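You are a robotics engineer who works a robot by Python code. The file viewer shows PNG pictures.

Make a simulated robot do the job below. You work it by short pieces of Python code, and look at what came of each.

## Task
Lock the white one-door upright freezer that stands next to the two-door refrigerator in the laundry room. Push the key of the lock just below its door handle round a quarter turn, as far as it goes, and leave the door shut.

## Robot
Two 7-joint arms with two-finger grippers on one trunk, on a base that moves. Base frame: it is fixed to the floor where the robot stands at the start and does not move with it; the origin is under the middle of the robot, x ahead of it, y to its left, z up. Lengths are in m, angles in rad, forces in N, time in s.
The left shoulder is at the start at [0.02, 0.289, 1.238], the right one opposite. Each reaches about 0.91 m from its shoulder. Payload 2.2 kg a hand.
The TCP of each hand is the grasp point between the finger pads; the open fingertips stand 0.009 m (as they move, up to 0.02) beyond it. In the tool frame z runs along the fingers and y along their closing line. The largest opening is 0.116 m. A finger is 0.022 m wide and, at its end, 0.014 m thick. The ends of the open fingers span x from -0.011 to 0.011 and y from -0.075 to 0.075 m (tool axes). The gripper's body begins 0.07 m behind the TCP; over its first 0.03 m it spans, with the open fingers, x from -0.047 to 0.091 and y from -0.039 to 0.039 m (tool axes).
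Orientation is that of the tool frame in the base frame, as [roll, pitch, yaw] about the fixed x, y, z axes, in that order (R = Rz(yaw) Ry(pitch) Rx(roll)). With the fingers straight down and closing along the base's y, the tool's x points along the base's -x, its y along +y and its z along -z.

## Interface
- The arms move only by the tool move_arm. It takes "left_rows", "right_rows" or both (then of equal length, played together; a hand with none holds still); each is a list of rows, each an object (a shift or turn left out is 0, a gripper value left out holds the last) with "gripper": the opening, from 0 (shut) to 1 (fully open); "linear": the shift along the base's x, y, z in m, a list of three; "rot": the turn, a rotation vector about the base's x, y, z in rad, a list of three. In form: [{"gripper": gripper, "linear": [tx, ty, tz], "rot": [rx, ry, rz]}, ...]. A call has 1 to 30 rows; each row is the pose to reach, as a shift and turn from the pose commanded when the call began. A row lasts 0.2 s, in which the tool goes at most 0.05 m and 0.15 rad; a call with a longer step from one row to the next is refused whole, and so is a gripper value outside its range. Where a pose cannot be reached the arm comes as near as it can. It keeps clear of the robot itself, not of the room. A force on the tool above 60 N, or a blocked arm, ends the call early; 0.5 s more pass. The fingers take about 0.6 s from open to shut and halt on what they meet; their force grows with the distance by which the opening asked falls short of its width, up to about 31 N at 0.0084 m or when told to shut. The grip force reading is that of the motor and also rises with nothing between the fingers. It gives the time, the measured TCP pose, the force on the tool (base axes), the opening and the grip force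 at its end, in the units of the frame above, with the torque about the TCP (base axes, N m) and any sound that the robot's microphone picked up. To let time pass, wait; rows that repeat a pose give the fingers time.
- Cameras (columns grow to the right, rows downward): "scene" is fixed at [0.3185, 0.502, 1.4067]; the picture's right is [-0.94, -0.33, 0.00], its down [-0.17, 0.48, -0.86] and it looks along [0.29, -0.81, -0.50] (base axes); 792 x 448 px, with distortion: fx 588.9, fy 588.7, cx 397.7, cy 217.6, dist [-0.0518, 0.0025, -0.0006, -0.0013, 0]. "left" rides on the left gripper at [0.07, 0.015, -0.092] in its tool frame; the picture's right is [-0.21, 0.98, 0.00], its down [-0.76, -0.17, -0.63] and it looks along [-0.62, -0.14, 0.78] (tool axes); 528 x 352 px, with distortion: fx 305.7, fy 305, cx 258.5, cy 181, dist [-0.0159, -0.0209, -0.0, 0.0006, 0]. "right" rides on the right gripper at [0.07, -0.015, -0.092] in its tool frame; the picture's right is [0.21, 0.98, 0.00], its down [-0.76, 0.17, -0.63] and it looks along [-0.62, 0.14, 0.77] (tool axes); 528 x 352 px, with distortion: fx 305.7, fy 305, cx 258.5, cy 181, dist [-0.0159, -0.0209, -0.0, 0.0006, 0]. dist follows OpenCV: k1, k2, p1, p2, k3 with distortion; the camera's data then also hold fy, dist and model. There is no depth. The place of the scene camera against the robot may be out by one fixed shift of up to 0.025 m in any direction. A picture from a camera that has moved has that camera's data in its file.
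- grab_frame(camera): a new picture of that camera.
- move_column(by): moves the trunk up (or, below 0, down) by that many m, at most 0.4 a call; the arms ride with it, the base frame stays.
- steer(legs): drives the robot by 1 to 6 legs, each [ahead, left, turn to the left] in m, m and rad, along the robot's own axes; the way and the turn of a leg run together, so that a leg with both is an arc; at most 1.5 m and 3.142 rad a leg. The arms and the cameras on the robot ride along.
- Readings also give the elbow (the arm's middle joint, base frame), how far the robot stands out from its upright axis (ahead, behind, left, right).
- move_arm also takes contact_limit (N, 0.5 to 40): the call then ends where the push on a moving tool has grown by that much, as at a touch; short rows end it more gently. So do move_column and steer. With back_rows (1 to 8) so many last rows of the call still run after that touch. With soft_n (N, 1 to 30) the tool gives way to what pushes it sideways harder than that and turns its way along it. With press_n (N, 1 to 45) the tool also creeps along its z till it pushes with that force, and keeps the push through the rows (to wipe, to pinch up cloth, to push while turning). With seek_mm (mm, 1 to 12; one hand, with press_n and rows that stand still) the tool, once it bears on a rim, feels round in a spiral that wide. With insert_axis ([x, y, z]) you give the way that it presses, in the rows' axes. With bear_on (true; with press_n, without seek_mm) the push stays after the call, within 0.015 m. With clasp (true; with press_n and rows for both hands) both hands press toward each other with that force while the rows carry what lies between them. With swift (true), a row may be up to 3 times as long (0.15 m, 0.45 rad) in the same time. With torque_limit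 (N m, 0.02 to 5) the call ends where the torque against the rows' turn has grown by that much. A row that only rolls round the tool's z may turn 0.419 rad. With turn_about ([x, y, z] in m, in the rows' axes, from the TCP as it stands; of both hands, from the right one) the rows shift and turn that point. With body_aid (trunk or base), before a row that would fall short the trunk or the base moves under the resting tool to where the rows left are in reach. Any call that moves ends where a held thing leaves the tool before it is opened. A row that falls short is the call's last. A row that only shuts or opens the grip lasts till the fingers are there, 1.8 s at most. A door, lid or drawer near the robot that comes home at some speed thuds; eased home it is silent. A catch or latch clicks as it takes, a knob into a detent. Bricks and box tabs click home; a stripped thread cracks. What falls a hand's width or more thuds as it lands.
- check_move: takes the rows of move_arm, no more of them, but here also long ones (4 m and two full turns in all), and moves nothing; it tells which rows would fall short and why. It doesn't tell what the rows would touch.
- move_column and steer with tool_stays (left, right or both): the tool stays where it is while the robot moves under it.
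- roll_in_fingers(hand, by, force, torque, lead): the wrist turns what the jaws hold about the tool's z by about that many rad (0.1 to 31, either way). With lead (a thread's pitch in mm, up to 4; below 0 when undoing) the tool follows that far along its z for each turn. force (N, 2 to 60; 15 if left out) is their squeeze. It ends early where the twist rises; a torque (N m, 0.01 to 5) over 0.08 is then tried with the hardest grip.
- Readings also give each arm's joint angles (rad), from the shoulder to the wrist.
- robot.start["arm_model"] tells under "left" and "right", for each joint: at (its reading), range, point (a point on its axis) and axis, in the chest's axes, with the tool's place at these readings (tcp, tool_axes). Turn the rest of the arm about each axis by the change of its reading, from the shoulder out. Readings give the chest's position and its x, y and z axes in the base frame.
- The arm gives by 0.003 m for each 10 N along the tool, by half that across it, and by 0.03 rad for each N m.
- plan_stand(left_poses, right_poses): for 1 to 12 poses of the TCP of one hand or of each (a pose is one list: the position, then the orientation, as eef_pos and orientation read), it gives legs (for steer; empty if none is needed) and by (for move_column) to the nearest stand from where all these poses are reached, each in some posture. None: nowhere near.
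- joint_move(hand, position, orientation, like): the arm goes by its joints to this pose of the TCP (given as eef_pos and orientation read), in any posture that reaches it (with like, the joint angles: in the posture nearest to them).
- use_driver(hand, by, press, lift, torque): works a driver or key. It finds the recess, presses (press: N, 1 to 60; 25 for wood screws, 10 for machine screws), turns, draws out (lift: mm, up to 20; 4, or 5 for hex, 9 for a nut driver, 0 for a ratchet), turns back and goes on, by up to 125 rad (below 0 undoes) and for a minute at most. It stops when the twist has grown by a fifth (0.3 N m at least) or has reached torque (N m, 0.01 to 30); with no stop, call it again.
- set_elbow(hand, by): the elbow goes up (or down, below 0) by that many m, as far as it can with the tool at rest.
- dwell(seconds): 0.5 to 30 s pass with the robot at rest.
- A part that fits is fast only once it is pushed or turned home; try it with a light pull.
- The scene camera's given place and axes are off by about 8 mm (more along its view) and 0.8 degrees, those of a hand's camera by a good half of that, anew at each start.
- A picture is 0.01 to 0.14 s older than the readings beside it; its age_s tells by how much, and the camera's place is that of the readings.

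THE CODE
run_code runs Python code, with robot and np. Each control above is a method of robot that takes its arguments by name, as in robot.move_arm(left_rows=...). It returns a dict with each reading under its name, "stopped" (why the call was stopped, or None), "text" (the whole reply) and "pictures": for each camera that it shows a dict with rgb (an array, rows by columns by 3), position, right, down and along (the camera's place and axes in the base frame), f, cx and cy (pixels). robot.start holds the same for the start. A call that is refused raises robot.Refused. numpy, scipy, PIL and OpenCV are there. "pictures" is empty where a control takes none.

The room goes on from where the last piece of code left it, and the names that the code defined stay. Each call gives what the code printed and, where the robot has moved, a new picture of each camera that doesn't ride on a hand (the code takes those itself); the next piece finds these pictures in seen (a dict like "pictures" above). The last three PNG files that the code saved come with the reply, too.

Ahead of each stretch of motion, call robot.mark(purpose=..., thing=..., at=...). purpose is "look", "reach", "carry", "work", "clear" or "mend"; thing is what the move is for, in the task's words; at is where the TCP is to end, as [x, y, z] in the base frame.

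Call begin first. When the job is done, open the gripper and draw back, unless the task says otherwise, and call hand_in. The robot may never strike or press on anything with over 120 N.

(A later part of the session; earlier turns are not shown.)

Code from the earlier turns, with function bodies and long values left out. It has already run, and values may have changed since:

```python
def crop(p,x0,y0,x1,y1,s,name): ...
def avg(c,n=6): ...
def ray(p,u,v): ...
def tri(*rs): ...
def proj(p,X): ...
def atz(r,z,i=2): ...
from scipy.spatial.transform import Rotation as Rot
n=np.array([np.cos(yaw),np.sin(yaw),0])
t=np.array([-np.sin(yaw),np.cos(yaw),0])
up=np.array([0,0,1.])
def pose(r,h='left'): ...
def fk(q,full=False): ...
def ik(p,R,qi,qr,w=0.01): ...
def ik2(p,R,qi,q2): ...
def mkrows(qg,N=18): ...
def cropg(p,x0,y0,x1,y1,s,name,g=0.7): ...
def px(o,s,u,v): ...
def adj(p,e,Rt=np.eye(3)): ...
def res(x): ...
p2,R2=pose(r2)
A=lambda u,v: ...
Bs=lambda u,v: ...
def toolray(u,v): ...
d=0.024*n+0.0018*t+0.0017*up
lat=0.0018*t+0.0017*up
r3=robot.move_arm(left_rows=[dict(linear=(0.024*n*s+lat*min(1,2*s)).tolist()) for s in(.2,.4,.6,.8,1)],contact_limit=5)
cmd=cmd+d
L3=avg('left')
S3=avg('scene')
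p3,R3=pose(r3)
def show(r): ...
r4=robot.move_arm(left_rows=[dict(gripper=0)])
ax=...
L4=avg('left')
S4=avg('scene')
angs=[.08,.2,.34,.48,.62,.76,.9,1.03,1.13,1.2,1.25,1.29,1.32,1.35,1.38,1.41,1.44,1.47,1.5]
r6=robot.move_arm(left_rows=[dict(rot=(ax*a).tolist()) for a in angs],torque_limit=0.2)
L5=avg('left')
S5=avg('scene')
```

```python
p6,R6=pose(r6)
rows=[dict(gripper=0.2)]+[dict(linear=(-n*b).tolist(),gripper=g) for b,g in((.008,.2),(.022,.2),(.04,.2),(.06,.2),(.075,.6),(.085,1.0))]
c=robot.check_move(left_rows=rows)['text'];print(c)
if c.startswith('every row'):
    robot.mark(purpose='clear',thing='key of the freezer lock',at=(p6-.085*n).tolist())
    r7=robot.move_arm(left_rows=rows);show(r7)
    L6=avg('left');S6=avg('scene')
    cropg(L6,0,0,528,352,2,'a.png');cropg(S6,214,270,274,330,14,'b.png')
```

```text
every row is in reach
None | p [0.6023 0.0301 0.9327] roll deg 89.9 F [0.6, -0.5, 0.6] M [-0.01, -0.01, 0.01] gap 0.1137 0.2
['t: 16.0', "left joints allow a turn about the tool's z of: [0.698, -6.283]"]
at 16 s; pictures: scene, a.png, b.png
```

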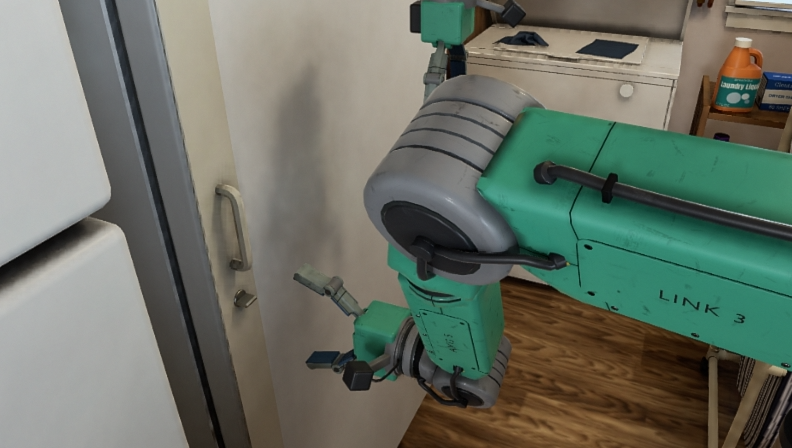

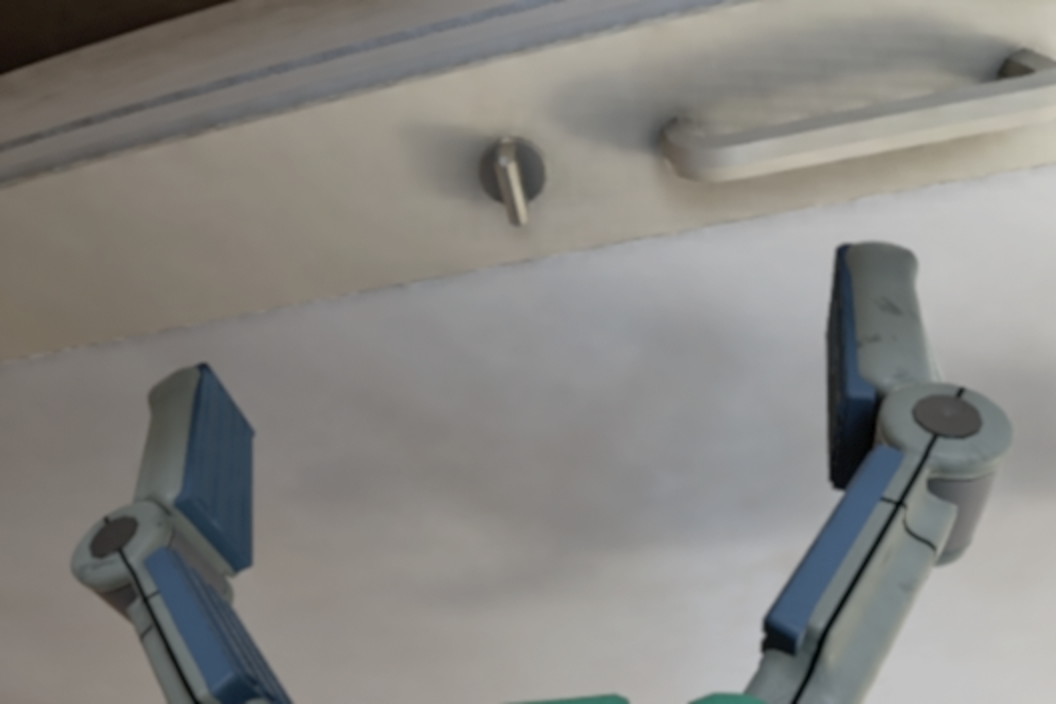

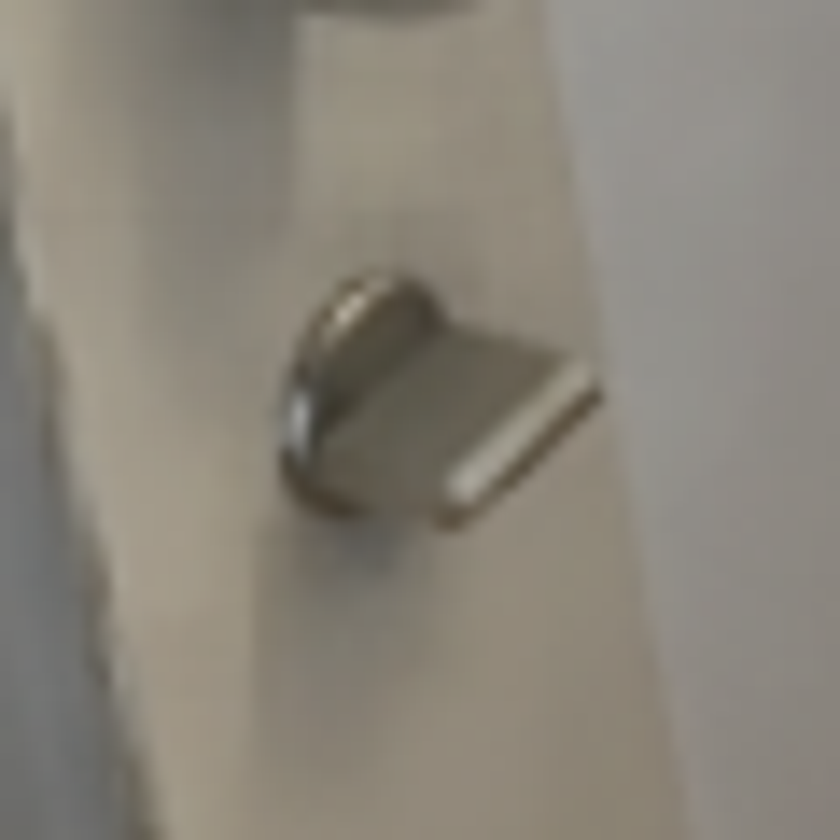

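Request:
hand_in()

```text
Handed in.
```

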